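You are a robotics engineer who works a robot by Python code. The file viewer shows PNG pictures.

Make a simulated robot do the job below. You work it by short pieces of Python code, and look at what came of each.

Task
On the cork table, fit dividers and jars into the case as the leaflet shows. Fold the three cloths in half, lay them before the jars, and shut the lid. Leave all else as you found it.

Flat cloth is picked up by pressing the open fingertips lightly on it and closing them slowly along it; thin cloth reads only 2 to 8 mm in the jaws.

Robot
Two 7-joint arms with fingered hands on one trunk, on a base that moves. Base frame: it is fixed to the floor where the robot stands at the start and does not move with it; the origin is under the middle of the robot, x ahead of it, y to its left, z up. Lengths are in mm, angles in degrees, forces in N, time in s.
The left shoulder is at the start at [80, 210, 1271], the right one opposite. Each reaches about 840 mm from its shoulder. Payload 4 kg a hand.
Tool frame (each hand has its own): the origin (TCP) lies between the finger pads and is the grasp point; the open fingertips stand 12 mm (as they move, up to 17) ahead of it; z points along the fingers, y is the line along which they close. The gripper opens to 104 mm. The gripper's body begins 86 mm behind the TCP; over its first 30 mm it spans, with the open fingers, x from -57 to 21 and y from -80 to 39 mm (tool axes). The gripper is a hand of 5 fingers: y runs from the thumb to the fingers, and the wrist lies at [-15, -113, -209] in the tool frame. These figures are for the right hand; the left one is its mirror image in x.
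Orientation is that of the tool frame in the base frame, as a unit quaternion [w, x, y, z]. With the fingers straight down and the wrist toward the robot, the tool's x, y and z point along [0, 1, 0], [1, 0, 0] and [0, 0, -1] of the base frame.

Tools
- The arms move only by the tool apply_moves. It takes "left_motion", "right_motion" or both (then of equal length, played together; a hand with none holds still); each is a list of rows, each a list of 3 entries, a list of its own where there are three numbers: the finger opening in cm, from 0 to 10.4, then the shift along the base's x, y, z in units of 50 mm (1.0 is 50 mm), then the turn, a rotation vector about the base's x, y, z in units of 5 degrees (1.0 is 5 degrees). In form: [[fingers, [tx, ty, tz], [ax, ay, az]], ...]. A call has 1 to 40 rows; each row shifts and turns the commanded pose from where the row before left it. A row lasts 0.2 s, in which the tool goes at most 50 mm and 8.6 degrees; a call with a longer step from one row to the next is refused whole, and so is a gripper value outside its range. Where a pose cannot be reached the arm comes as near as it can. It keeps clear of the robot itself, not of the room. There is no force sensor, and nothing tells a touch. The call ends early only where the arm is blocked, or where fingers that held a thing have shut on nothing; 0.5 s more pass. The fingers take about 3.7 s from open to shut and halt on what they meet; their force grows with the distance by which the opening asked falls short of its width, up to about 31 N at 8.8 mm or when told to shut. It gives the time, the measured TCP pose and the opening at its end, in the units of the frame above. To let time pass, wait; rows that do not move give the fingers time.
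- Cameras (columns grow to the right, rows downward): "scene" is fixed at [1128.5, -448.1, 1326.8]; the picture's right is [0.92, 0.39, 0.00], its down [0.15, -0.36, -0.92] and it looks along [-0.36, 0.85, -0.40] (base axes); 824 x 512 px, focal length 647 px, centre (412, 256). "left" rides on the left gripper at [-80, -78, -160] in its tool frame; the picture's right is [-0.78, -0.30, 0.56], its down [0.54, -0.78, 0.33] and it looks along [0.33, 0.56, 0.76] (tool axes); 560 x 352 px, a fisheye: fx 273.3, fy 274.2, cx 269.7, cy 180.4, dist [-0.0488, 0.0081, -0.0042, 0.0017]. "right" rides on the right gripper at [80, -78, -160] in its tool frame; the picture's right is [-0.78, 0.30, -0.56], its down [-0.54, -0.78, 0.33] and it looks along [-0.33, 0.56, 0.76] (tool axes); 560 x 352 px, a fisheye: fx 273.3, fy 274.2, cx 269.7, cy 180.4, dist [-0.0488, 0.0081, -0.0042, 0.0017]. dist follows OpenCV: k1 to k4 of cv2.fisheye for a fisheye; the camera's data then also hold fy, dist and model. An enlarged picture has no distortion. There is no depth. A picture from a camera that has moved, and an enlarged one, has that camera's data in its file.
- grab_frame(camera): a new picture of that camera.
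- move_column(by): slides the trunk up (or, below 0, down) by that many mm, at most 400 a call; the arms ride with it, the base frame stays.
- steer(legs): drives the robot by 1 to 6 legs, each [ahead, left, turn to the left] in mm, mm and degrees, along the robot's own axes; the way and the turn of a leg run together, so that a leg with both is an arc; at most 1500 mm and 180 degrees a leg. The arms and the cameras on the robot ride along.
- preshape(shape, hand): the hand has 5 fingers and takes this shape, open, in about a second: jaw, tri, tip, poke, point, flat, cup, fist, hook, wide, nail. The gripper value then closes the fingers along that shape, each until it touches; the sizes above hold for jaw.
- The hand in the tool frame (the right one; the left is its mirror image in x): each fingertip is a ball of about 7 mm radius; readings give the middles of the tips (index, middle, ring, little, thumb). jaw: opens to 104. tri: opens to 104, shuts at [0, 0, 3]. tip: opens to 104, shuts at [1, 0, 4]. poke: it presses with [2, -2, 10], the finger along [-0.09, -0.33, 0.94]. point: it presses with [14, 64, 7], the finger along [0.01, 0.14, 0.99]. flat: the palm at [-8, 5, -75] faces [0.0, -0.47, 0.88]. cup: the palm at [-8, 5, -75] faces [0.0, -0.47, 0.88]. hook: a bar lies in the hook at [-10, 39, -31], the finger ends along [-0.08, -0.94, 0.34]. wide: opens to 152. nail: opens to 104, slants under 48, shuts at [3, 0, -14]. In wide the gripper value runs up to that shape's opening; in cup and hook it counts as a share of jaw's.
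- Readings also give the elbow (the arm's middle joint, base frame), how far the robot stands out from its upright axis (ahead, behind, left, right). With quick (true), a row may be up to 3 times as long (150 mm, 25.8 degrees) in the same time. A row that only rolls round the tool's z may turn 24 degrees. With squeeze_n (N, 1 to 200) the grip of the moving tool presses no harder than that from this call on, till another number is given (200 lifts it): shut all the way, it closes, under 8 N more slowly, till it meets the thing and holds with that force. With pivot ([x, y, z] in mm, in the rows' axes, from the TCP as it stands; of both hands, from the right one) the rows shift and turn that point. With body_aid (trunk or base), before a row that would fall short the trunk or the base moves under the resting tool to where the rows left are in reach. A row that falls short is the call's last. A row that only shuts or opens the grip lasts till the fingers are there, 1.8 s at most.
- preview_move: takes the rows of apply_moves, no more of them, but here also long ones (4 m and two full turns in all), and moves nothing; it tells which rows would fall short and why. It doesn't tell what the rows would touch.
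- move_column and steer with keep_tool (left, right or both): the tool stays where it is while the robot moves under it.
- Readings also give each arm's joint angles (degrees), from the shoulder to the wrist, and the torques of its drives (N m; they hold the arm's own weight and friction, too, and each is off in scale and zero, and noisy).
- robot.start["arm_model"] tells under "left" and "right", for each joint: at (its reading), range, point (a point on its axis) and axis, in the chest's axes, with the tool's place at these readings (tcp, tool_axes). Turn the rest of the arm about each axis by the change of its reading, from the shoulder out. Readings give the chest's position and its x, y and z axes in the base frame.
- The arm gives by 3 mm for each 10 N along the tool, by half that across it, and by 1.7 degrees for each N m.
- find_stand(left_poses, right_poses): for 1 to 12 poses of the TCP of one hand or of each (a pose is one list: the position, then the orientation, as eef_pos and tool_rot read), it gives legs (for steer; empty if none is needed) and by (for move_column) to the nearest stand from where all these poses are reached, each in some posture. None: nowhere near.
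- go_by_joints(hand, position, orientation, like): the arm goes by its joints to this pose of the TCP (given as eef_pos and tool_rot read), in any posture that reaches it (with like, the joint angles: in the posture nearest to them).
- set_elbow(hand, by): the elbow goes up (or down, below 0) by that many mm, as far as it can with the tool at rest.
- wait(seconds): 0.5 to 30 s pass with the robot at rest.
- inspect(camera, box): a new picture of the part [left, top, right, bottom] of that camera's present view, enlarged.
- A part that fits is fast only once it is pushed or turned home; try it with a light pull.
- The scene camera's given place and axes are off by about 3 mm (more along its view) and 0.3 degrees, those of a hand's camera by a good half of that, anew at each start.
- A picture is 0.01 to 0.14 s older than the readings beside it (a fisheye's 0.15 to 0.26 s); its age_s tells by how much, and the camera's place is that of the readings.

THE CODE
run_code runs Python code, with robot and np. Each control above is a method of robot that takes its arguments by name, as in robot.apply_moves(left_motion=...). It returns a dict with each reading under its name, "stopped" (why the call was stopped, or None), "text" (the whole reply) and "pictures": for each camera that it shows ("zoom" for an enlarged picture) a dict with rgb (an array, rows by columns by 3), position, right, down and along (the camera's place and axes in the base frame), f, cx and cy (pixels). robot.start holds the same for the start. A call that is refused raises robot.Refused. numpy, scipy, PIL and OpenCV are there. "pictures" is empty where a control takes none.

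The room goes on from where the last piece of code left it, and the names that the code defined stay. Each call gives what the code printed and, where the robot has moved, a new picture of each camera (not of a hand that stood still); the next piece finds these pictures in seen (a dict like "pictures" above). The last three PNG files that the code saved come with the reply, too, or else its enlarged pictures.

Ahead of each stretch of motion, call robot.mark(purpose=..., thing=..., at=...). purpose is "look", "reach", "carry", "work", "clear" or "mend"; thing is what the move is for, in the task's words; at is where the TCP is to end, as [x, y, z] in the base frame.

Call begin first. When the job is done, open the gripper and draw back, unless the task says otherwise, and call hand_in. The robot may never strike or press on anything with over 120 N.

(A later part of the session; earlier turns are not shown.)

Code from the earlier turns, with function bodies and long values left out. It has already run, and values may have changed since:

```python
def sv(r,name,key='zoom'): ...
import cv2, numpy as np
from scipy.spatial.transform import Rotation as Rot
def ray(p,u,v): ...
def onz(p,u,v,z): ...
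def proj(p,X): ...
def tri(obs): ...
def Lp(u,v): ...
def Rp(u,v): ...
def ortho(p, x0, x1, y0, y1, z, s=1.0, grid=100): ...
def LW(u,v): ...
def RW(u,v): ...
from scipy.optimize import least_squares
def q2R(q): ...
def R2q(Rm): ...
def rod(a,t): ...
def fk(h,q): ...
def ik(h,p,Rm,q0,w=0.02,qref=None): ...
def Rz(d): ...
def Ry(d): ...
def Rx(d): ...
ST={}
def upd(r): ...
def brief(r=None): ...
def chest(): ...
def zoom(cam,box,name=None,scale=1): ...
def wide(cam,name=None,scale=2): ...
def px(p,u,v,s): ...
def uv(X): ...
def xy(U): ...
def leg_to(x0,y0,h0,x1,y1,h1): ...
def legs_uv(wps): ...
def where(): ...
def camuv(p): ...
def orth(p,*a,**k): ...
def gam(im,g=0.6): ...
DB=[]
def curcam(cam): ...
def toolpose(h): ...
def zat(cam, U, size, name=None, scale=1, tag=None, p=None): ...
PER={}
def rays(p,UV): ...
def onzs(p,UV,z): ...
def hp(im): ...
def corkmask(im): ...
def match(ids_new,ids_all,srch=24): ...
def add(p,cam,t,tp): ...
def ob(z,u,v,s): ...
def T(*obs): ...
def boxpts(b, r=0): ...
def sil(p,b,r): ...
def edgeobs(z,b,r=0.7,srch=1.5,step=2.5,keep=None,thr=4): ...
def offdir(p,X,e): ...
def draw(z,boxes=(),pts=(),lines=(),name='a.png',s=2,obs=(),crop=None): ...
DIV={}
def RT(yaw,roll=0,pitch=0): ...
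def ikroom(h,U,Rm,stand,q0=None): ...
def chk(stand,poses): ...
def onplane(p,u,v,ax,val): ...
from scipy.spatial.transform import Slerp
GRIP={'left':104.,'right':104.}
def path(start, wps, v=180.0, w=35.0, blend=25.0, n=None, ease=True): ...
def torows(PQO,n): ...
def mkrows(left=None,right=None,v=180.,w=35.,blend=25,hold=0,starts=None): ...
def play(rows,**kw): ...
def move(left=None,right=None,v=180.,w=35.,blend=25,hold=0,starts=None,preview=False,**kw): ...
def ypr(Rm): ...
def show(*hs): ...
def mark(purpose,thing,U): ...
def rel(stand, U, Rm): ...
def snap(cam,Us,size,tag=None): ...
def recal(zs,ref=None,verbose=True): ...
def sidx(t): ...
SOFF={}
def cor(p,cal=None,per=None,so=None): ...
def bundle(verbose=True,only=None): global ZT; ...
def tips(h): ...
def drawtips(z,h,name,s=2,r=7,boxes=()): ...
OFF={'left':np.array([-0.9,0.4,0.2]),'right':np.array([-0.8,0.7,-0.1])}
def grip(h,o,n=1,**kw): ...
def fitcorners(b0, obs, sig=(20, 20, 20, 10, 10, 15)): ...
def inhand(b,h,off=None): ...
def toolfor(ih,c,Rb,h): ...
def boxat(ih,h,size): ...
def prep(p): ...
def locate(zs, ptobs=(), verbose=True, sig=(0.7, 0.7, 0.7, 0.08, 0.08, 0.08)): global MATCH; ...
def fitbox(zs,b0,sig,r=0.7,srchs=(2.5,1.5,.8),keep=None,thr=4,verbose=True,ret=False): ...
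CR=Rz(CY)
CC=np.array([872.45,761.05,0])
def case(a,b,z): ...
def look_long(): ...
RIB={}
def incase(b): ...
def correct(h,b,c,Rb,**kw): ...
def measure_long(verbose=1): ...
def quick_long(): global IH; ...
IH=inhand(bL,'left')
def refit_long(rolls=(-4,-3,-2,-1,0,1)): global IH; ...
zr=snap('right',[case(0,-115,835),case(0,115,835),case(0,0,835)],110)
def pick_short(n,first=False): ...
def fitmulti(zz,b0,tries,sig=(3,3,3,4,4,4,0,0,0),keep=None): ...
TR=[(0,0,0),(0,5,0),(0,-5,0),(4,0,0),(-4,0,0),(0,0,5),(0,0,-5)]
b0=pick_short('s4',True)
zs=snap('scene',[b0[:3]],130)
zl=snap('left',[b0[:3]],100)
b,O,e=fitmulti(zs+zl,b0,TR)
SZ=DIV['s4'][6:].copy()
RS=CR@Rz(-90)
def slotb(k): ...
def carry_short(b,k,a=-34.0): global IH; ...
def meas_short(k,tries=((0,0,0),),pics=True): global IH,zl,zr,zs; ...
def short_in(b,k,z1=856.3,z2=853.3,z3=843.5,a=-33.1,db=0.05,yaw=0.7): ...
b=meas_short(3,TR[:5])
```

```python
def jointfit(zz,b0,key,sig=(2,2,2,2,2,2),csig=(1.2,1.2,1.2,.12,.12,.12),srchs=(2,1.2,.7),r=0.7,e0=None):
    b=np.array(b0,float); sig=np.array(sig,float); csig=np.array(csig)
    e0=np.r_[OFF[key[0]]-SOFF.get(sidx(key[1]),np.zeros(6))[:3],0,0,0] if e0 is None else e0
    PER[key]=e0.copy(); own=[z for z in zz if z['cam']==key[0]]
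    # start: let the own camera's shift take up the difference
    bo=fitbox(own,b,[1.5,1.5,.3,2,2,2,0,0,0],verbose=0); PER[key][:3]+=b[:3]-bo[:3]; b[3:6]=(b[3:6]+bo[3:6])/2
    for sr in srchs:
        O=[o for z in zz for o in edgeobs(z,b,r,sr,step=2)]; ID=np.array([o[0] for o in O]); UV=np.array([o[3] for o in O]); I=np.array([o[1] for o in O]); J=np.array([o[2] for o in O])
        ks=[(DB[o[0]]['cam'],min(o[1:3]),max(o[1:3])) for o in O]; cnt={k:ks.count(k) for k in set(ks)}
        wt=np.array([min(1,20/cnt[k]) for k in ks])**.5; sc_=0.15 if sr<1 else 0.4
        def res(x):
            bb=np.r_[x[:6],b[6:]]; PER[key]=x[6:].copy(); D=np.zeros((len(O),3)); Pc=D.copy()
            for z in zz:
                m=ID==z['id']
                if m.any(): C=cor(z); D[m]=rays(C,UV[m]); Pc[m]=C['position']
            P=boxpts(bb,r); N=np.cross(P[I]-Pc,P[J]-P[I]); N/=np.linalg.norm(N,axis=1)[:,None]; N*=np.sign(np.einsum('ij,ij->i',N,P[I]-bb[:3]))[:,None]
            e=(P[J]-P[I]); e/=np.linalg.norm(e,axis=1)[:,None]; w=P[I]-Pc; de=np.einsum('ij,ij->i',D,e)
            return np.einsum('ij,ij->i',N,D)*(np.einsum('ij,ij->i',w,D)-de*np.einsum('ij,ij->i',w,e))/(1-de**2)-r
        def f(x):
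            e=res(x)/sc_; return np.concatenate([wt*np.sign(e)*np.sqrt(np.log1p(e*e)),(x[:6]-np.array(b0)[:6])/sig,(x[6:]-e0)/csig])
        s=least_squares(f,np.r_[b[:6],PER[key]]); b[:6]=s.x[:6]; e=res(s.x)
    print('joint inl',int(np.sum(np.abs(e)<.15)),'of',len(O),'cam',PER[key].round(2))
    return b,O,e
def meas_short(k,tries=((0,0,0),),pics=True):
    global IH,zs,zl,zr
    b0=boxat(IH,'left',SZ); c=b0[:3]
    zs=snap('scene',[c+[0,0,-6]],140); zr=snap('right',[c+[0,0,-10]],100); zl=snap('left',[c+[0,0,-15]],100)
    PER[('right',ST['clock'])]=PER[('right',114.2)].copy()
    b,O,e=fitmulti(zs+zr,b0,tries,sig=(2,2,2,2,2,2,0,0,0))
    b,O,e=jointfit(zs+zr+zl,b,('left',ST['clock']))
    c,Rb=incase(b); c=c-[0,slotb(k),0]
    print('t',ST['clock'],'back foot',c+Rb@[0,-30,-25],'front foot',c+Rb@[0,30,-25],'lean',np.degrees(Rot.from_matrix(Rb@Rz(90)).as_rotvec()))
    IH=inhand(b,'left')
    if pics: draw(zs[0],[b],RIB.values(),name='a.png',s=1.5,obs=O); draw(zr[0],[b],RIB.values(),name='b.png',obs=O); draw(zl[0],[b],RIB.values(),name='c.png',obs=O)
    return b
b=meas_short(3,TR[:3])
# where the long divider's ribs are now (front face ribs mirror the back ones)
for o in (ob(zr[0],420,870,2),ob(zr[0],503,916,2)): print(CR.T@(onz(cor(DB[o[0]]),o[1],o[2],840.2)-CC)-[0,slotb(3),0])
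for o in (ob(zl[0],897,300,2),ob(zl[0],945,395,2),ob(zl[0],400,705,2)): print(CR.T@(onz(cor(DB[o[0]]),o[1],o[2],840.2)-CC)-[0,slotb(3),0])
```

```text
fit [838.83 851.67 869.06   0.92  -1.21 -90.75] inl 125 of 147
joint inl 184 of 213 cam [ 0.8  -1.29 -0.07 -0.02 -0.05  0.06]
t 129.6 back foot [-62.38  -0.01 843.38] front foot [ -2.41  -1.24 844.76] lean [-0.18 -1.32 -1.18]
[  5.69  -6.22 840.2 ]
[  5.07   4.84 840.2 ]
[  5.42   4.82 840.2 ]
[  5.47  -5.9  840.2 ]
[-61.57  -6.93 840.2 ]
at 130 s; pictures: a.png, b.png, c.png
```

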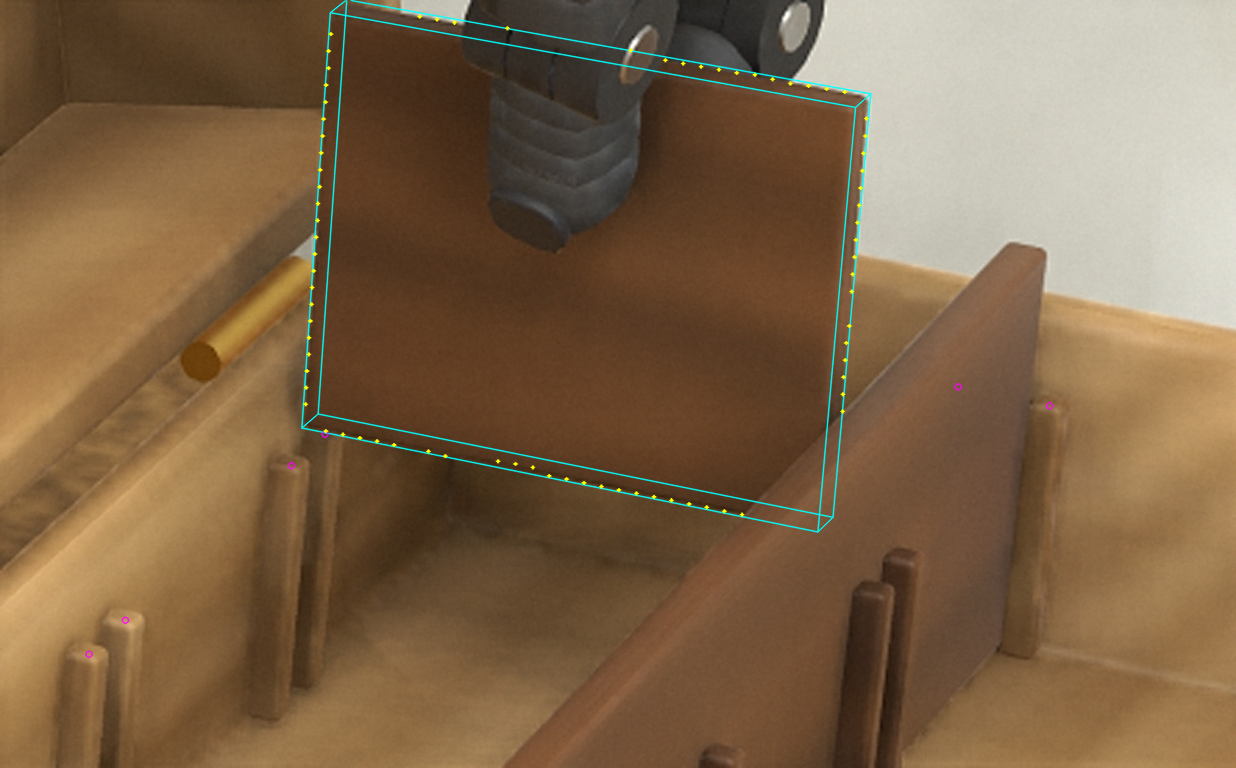

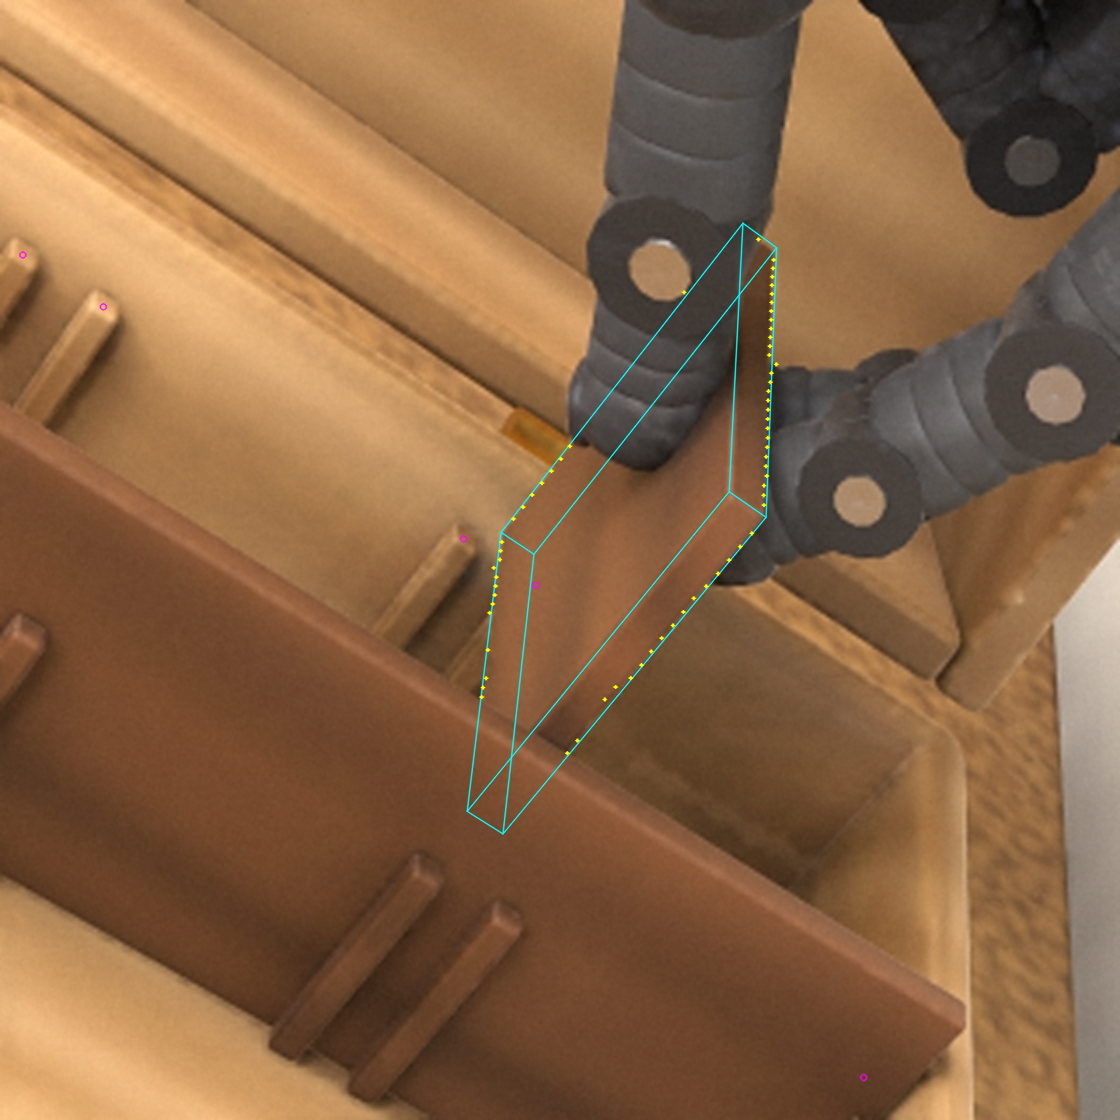

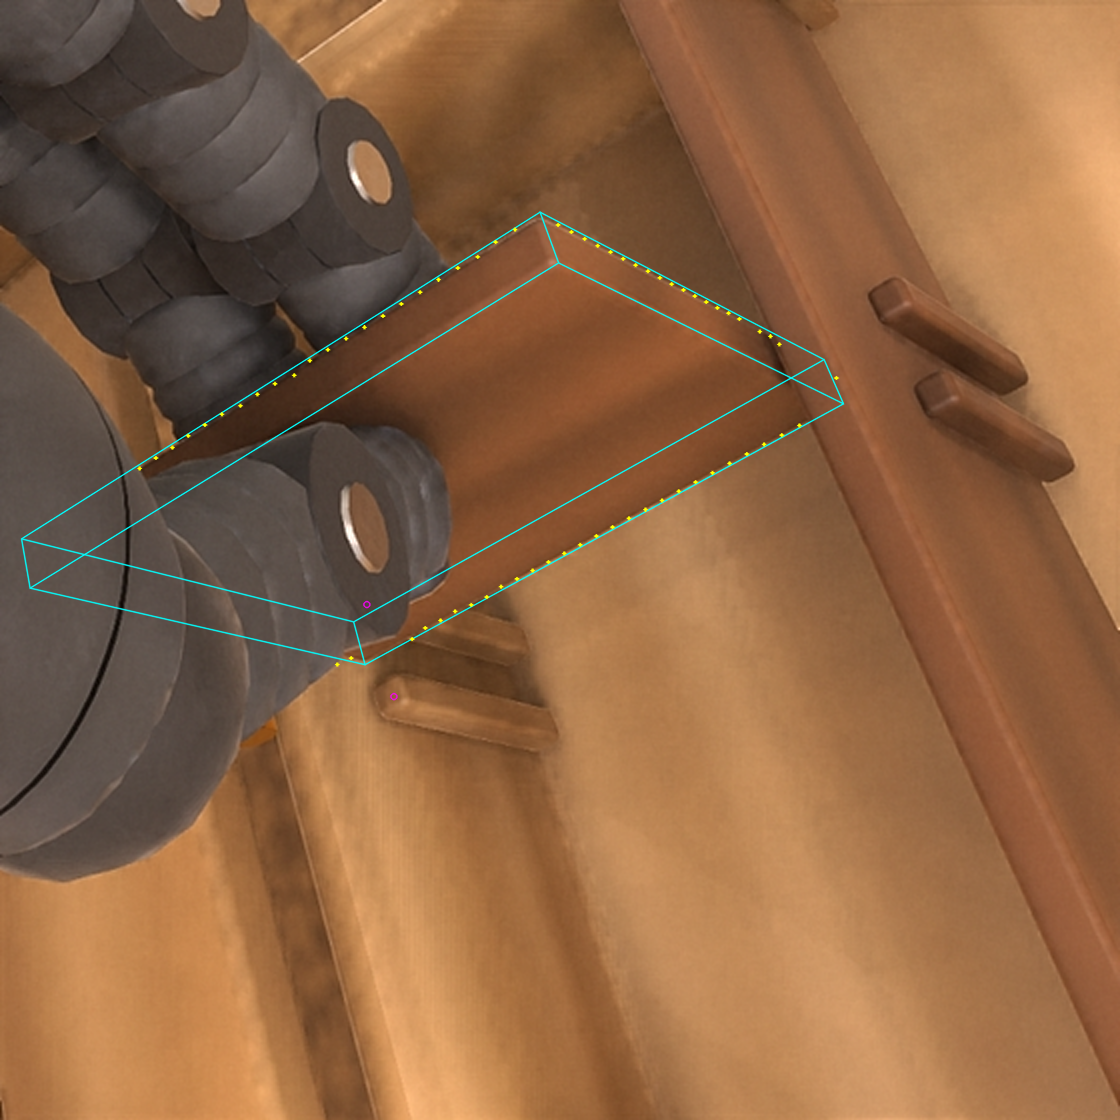

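```python
p,Rm=toolpose('left')
move(left=[(p+[-0.5,-0.5,-1.0],Rz(-0.3)@Ry(1.0)@Rm,None,3)],w=3,hold=3,blend=5); print(toolpose('left')[0]-p)
b=meas_short(3,TR[:3])
```

```text
[-0.53 -1.01 -0.6 ]
fit [838.01 850.55 868.46  -0.15  -0.69 -90.84] inl 120 of 135
joint inl 181 of 198 cam [ 0.71 -1.52  0.3  -0.03 -0.04  0.04]
t 130.9 back foot [-63.66  -1.23 843.3 ] front foot [ -3.68  -2.54 843.64] lean [-0.52 -0.32 -1.26]
at 131 s; pictures: scene, a.png, b.png, c.png
```

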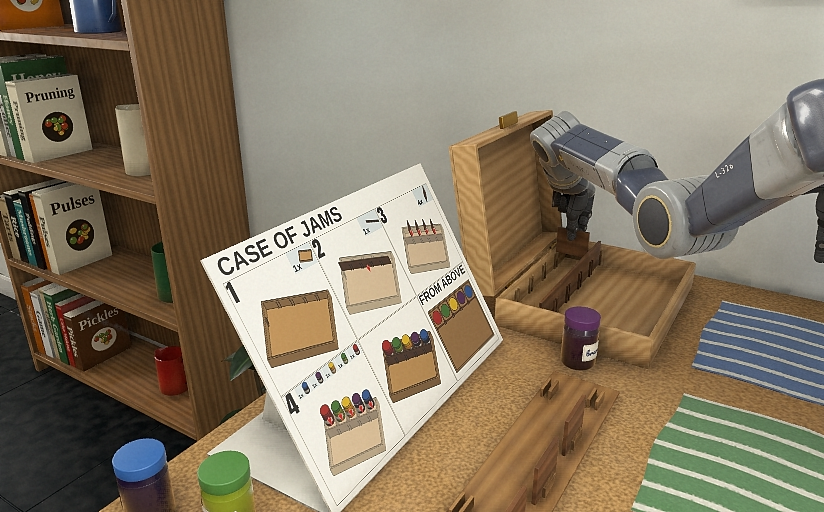

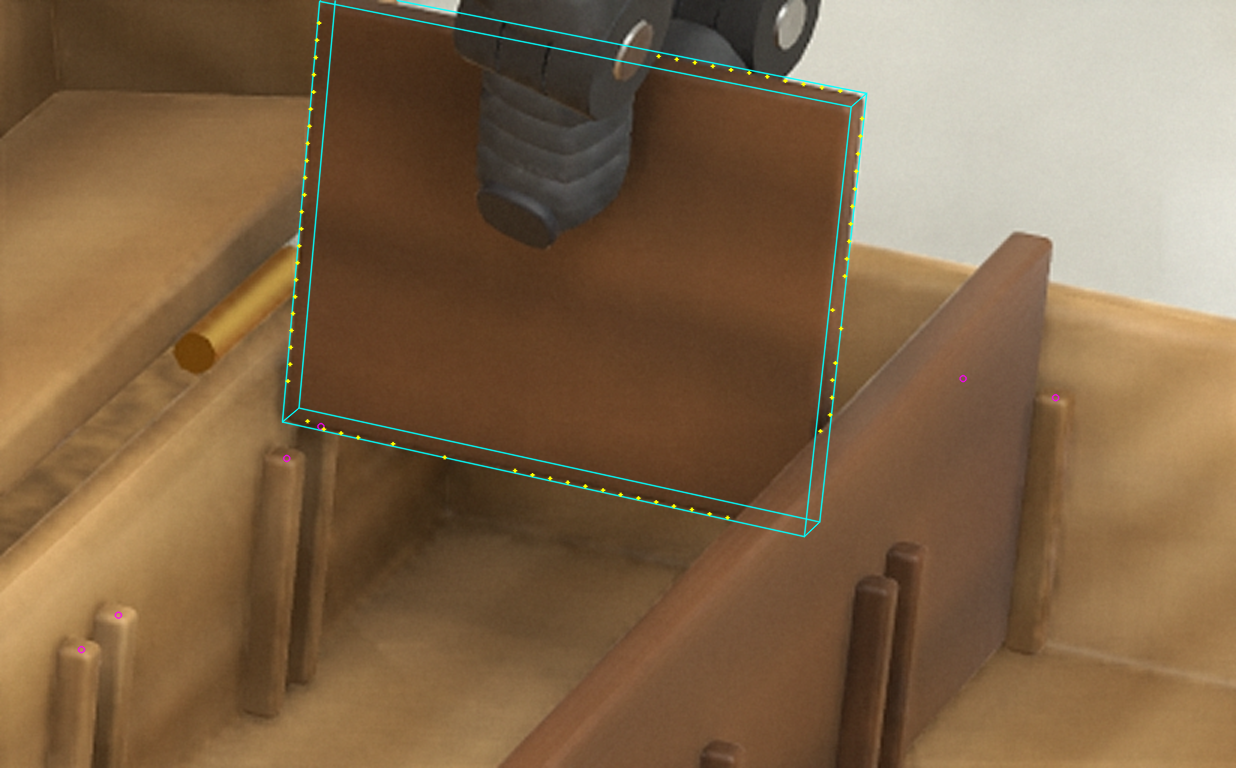

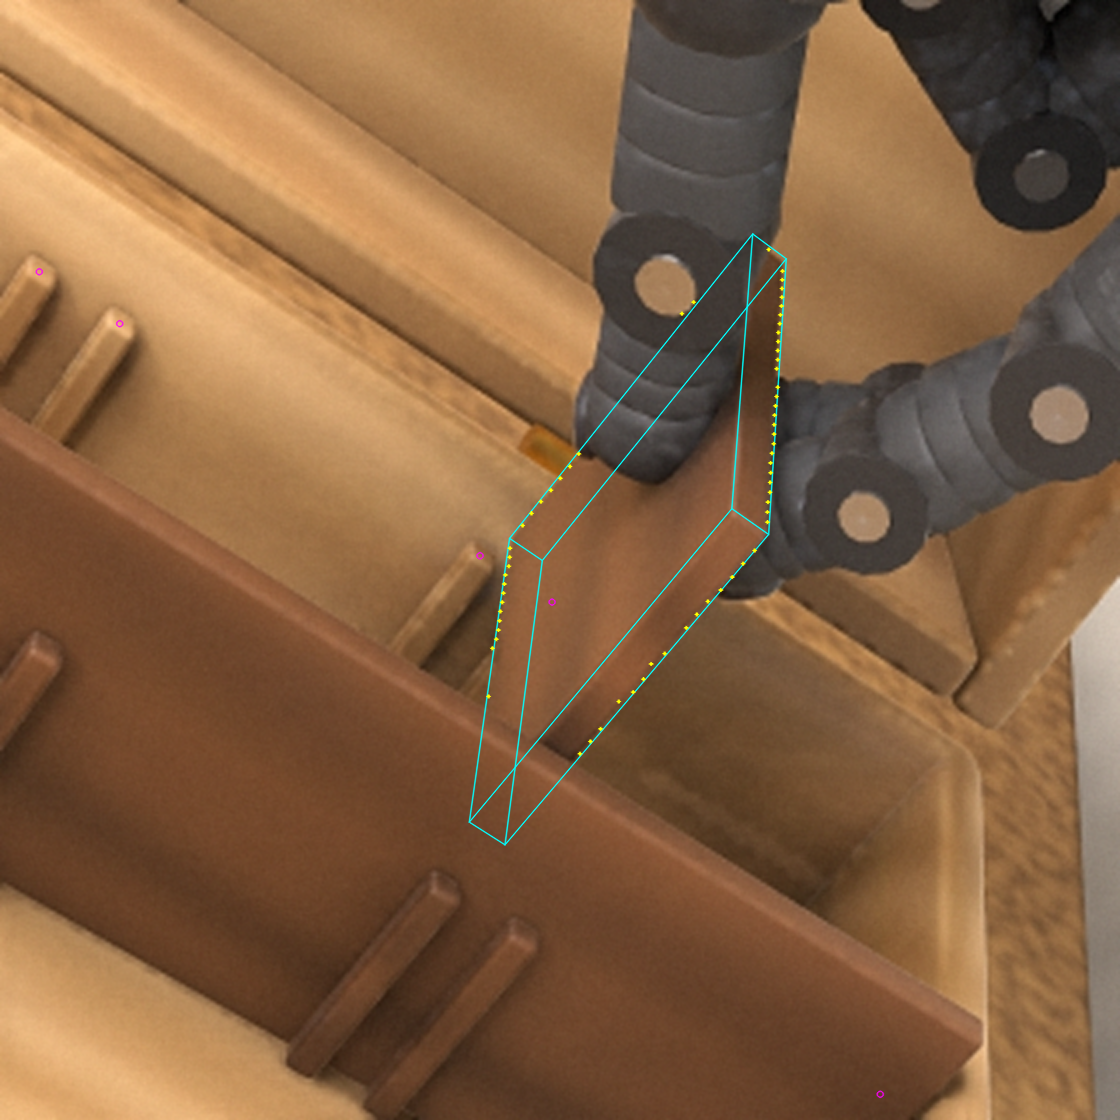

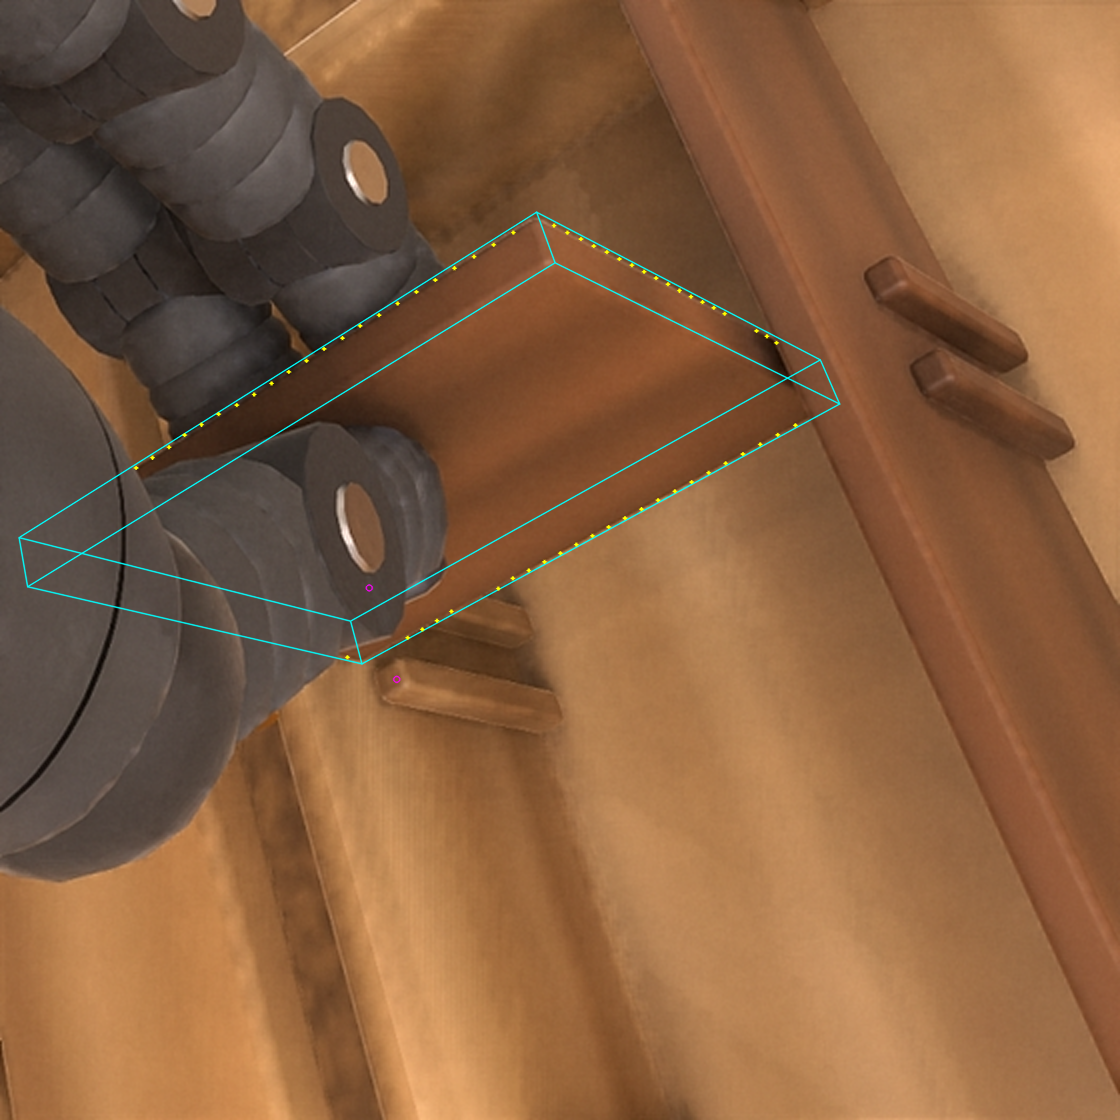

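```python
def feet(b,k):
    c,Rb=incase(b); c=c-[0,slotb(k),0]; return c+Rb@[0,-30,-25],c+Rb@[0,30,-25]
def align_short(b,k,tb=-0.4,tf=-0.25,a=-33.1,z=842.6,tol=0.55,n=3):
    for it in range(n+1):
        f0,f1=feet(b,k)
        if abs(f0[1]-tb)<tol and abs(f1[1]-tf)<tol: return b,True
        if it==n: return b,False
        Rt=Rz(np.degrees((tf-tb)/60))@RS
        tp,tR=correct('left',b,case(a,slotb(k)+(tb+tf)/2,z+25),Rt); p,Rm=toolpose('left')
        g=0.9 if it==0 else 0.7
        move(left=[(p+(tp-p)*g,Slerp([0,1],Rot.from_matrix([Rm,tR]))(g).as_matrix(),None,5)],w=4,hold=3,blend=5)
        b=meas_short(k,TR[:3])
def sink(b,k,z,v=18):
    f0,f1=feet(b,k); p,Rm=toolpose('left')
    move(left=[(p+[0,0,z-(f0[2]+f1[2])/2],None,None,v)],hold=2,blend=5)
    return meas_short(k,TR[:3])
b,ok=align_short(b,3); print(ok)
if ok: b=sink(b,3,835)
```

```text
fit [838.68 852.05 867.79   0.09   0.27 -90.  ] inl 111 of 141
joint inl 175 of 205 cam [ 0.68 -1.44  0.18 -0.04 -0.02  0.03]
t 132.0 back foot [-63.17   0.17 842.84] front foot [ -3.17  -0.26 842.72] lean [ 0.25  0.12 -0.41]
fit [838.43 851.91 866.92   0.11   0.28 -89.45] inl 108 of 136
joint inl 169 of 201 cam [ 0.77 -1.3  -0.09 -0.02 -0.04  0.01]
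t 132.9 back foot [-63.42  -0.25 841.98] front foot [ -3.42  -0.1  841.85] lean [0.24 0.12 0.14]
True
fit [838.65 852.66 859.72  -0.23  -1.04 -90.43] inl 77 of 123
joint inl 116 of 188 cam [ 0.9  -1.23  0.67 -0.08  0.04 -0.08]
t 134.2 back foot [-63.11   1.2  834.3 ] front foot [ -3.12   0.11 834.64] lean [-0.06 -0.32 -1.04]
at 134 s; pictures: scene, left, a.png, b.png, c.png
```

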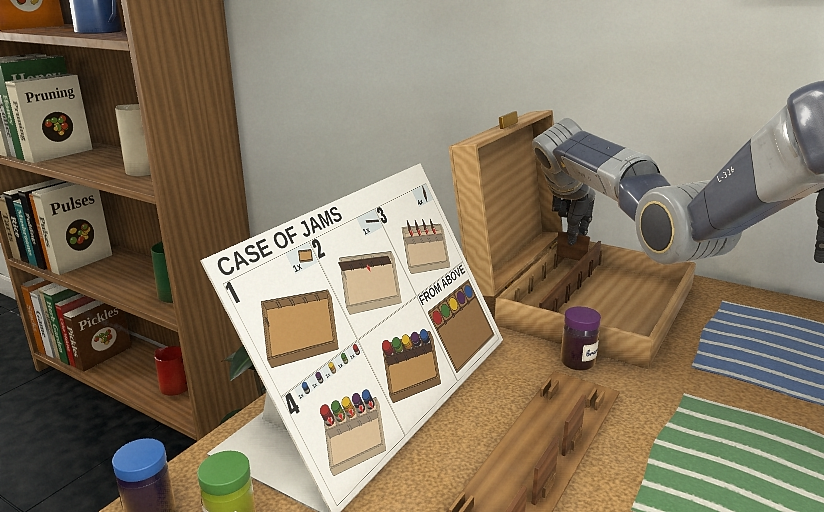

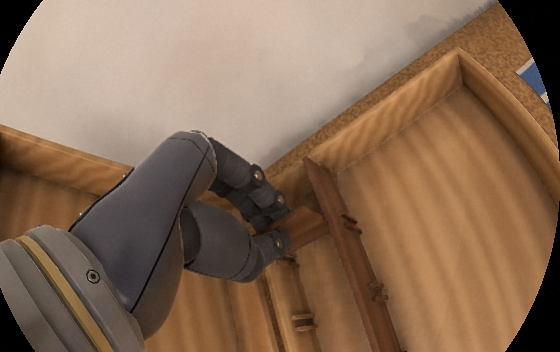

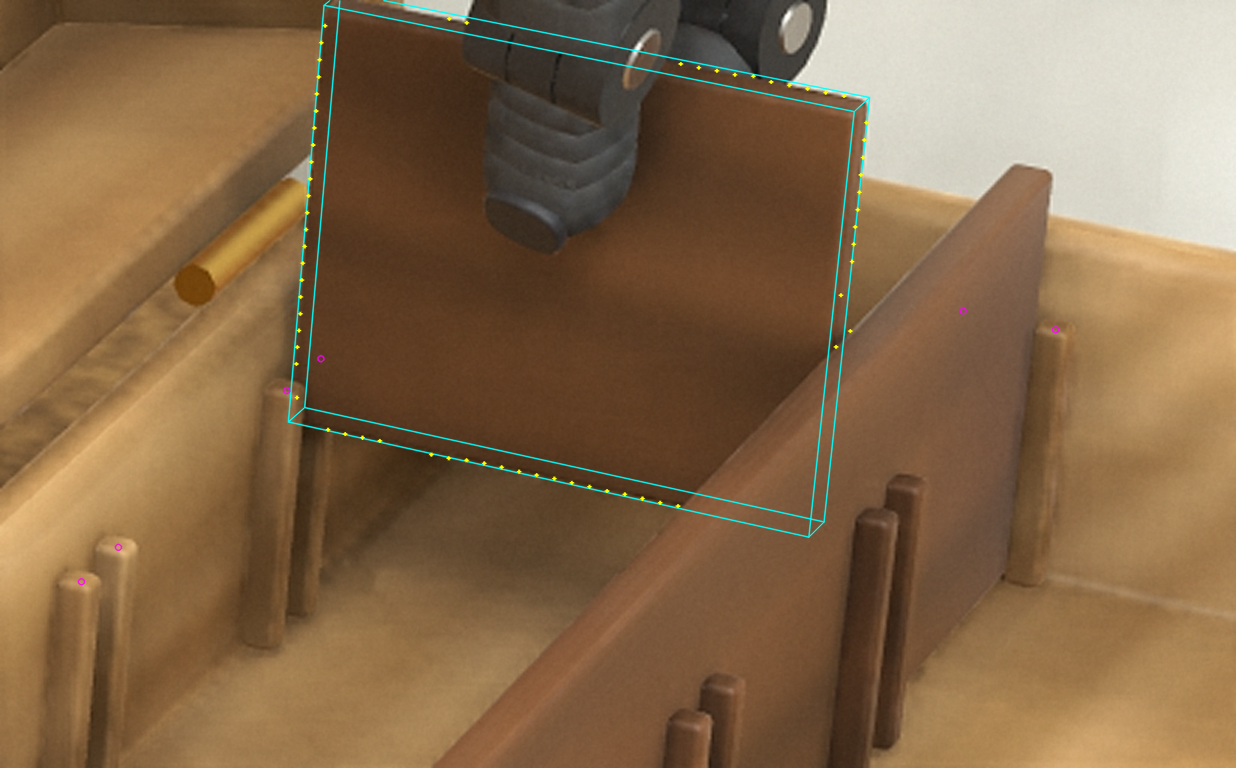

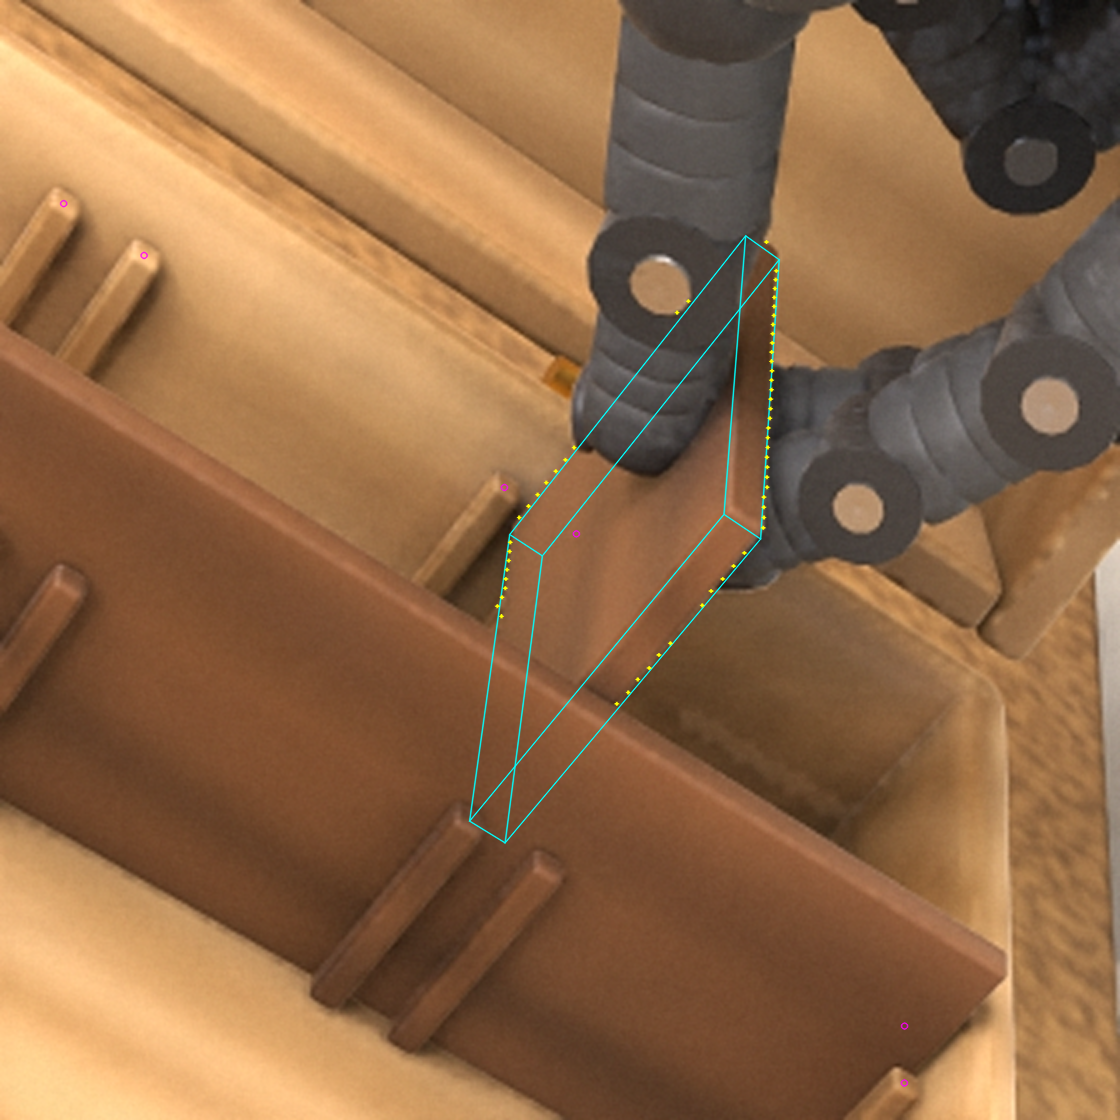

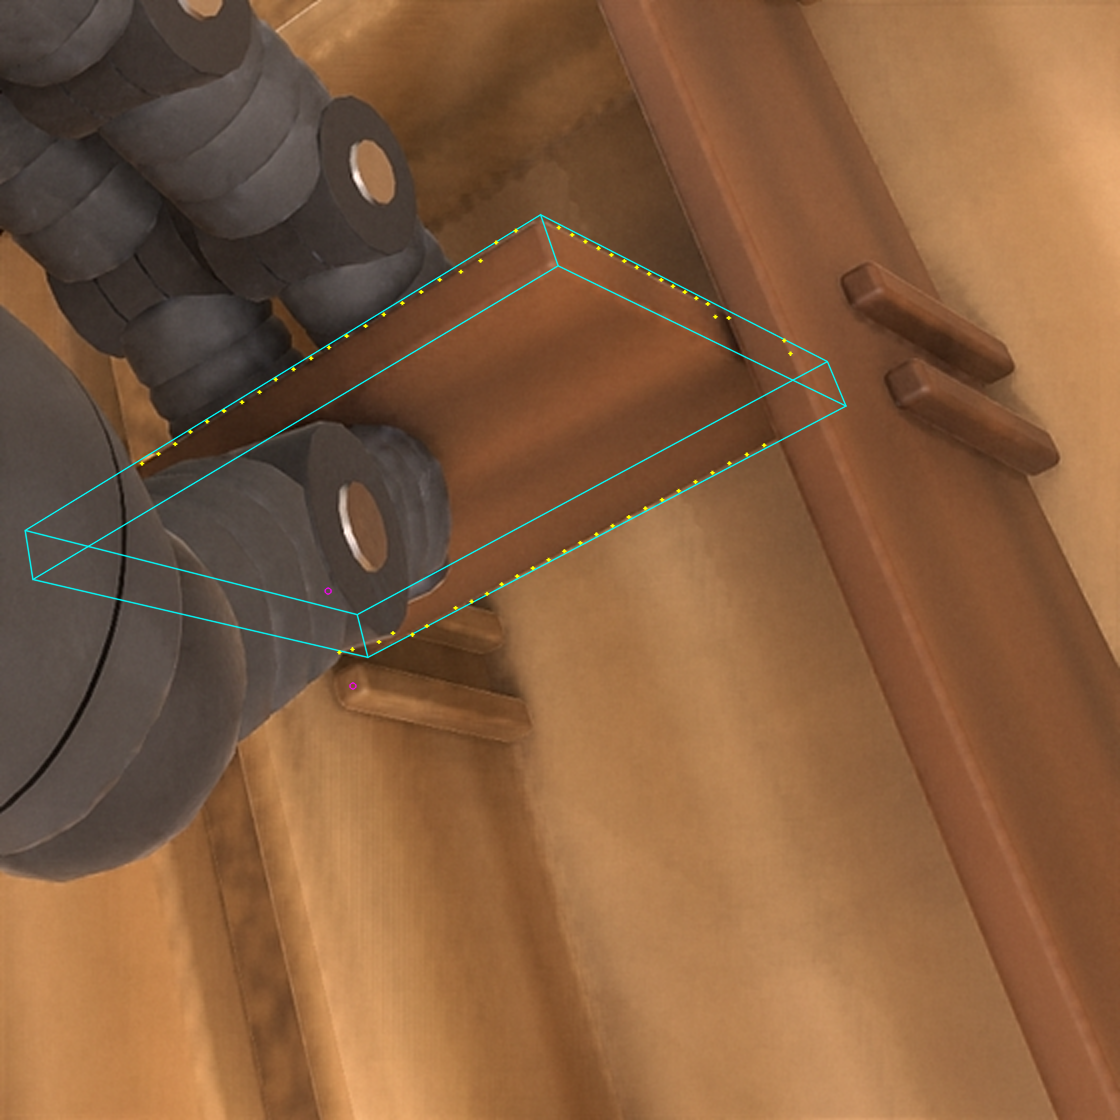

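```python
def home_short(b,k):
    f0,f1=feet(b,k); p,Rm=toolpose('left'); dz=808.2-1.8-(f0[2]+f1[2])/2
    move(left=[(p+[0,0,dz+4],None,None,35),(p+[0,0,dz],None,None,14)],hold=3,blend=8); print('tool short by',toolpose('left')[0]-(p+[0,0,dz]))
    b=meas_short(k,TR[:3],pics=False); return b
b=home_short(b,3)
draw(zs[0],[b],RIB.values(),name='a.png',s=1.5); draw(zr[0],[b],name='b.png');
```

```text
tool short by [0.26 0.25 1.77]
fit [839.18 853.42 833.22   2.49   0.44 -91.  ] inl 49 of 81
joint inl 93 of 128 cam [-2.17 -0.49 -1.23  0.08  0.01 -0.01]
t 136.1 back foot [-62.67   1.06 808.5 ] front foot [ -2.67   0.4  808.66] lean [ 0.61 -0.16 -0.63]
at 136 s; pictures: scene, left, a.png, b.png
```

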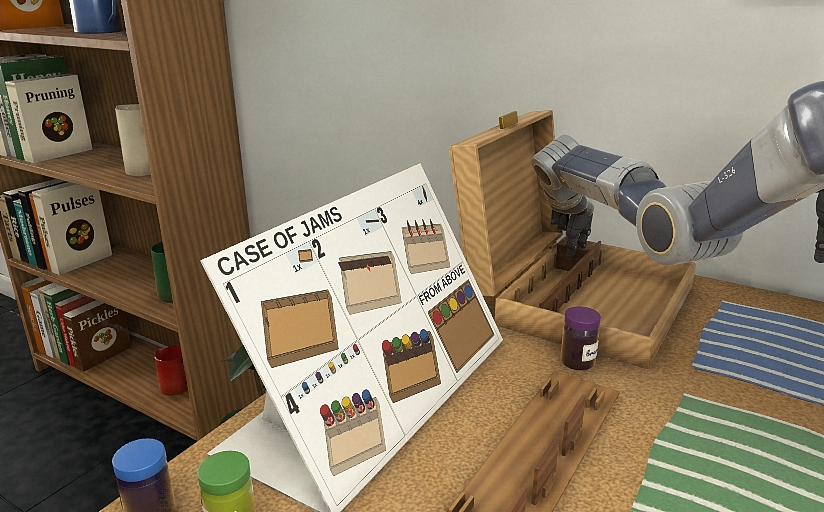

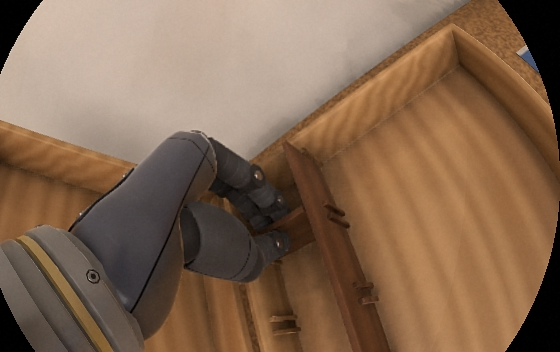

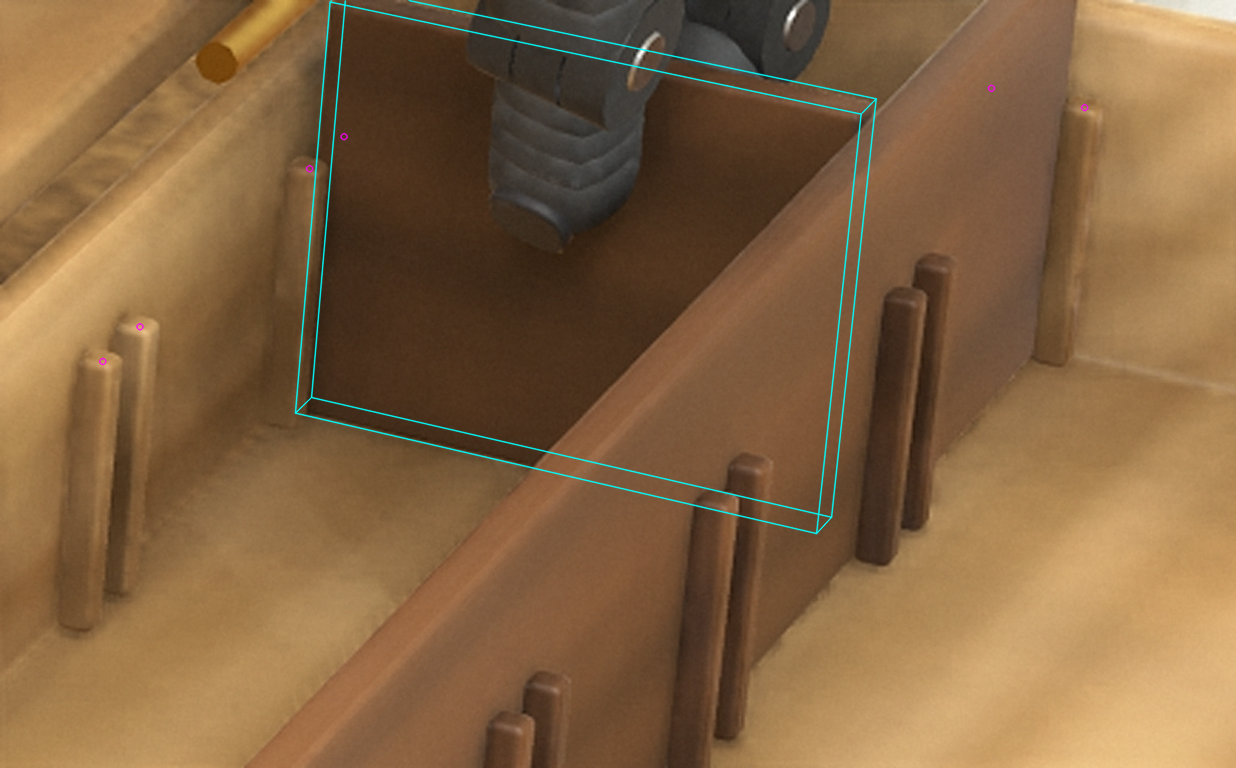

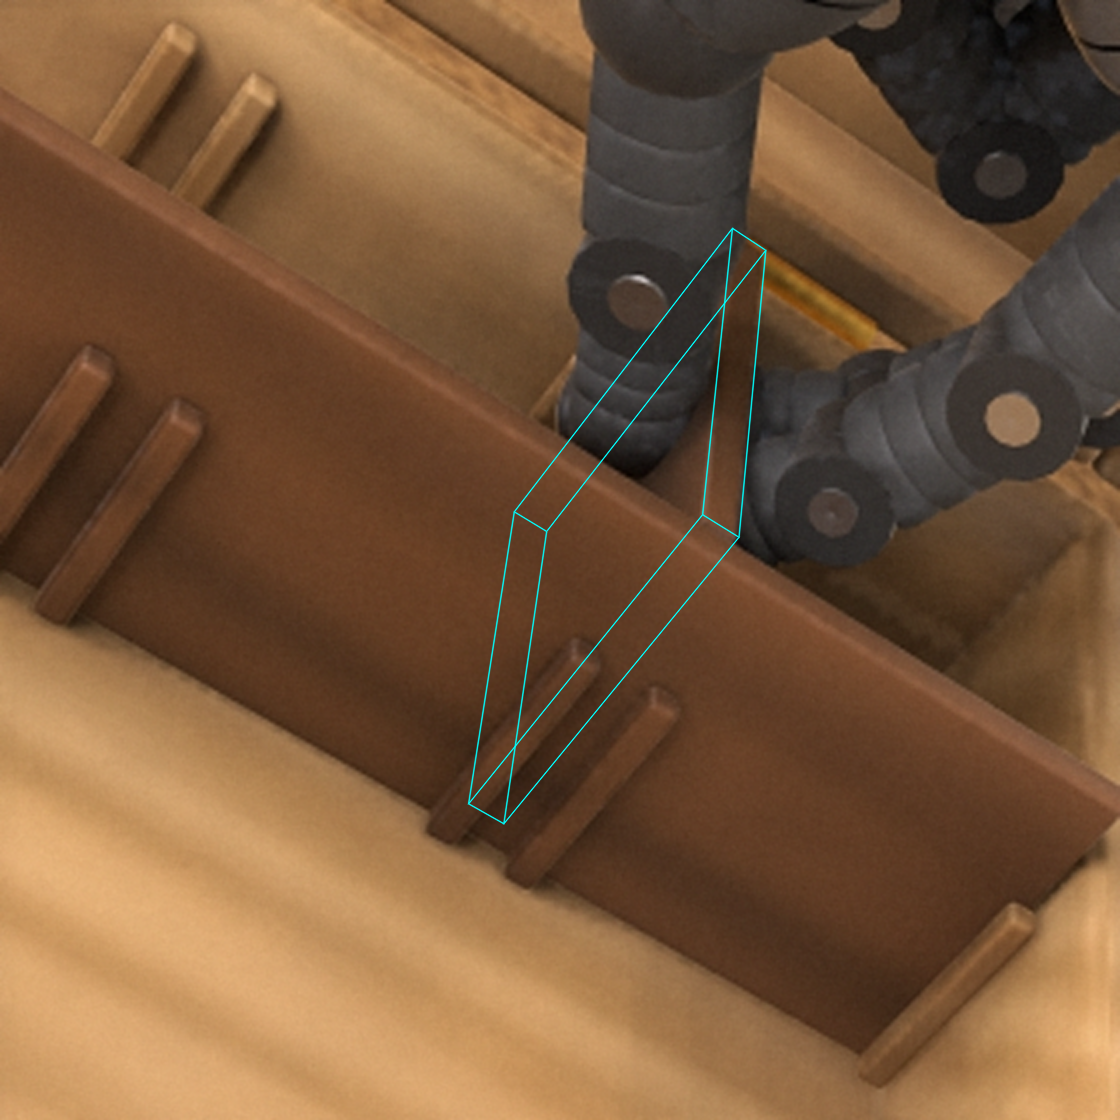

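```python
IH0=None
def release_short():
    p,Rm=toolpose('left'); mark('clear','short divider',p+[0,0,60])
    rows,op=mkrows(left=[(p+[0,0,1.8],None,22,3)],blend=5); play(rows); GRIP.update(op)
    if ST['left_opening']<16: grip('left',22)
def fetch_short(n,k):
    global IH
    d=DIV[n]; g=np.array([d[0],d[1],848.3])-OFF['left']; Rg=RT(180.4,5)
    mark('reach','short divider',g)
    p,Rm=toolpose('left'); mid=Slerp([0,1],Rot.from_matrix([Rm,Rg]))(0.5).as_matrix()
    pm=(p+g)/2; pm[2]=935; pm[0]+=10
    wp=[(p+[0,0,22],None,None,70),(p+[12,-12,62],None,26),(pm,mid,None),(g+[0,0,50],Rg,None),(g+[0,0,22],None,22,110),(g,None,None,55)]
    r=robot.preview_move(**mkrows(left=wp,v=200,w=40)[0])
    if 'every row' not in r['text']: print(r['text']); return None
    move(left=wp,v=200,w=40,hold=1); err=toolpose('left')[0]-g; print('grasp err',err,ST['stopped'])
    if np.abs(err).max()>2.2 or ST['stopped']: return None
    grip('left',0,2); print(ST['left_fingertips'])
    p,Rm=toolpose('left'); b0=d.copy(); b0[3:6]=[-0.7,-3.0,1.0]; b0[0]+=0.8; b0[1]+=0.2
    IH=inhand(b0,'left')
    tp,tR=toolfor(IH,case(-33.6,slotb(k)+0.8,858.2+5+25),RS,'left')
    mid=Slerp([0,1],Rot.from_matrix([Rm,tR]))(0.55).as_matrix(); pm=p*0.42+tp*0.58; pm[2]=950; pm[0]+=10
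    wp=[(p+[0,0,18],None,None,50),(p+[-3,5,70],None,None,140),(pm,mid,None),(tp+[4,-3,36],tR,None),(tp,None,None,45)]
    mark('carry','short divider',tp)
    r=robot.preview_move(**mkrows(left=wp,v=190,w=38)[0])
    if 'every row' not in r['text']: print(r['text']); return None
    move(left=wp,v=190,w=38,hold=4); show('left')
    return meas_short(k,TR)
release_short(); show('left')
b=fetch_short('s3',2)
```

```text
t 138.2 stopped None base [1424.8  525.   149.6] chest z 1250.0
  left [838.4 852.9 850.4] yaw,roll,pitch [92.4  4.   4.3] open 23.5 q [-10  54   2  32  31 -57 -60] elbow [1078  532 1056]
grasp err [ 0.5  -0.69  0.7 ] None
[[-10.2, 4.5, 5.1], [7.9, 5.1, 3.2], [25.8, -7.0, -62.9], [35.7, -7.8, -67.9], [0.1, -8.0, 2.5]]
t 149.6 stopped None base [1424.8  525.   149.6] chest z 1250.4
  left [838.5 792.8 904.8] yaw,roll,pitch [90.   4.4  2.6] open 0.0 q [ -6  48   3  53  29 -75 -59] elbow [1083  507 1034]
fit [839.24 792.17 887.52   2.59  -1.07 -91.67] inl 167 of 180
joint inl 229 of 257 cam [ 0.45 -0.99 -0.02 -0.04 -0.02  0.03]
t 149.6 back foot [-61.92   2.28 861.33] front foot [ -2.01   0.06 863.75] lean [ 0.97 -2.32 -2.1 ]
at 150 s; pictures: scene, left, a.png, b.png, c.png
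```

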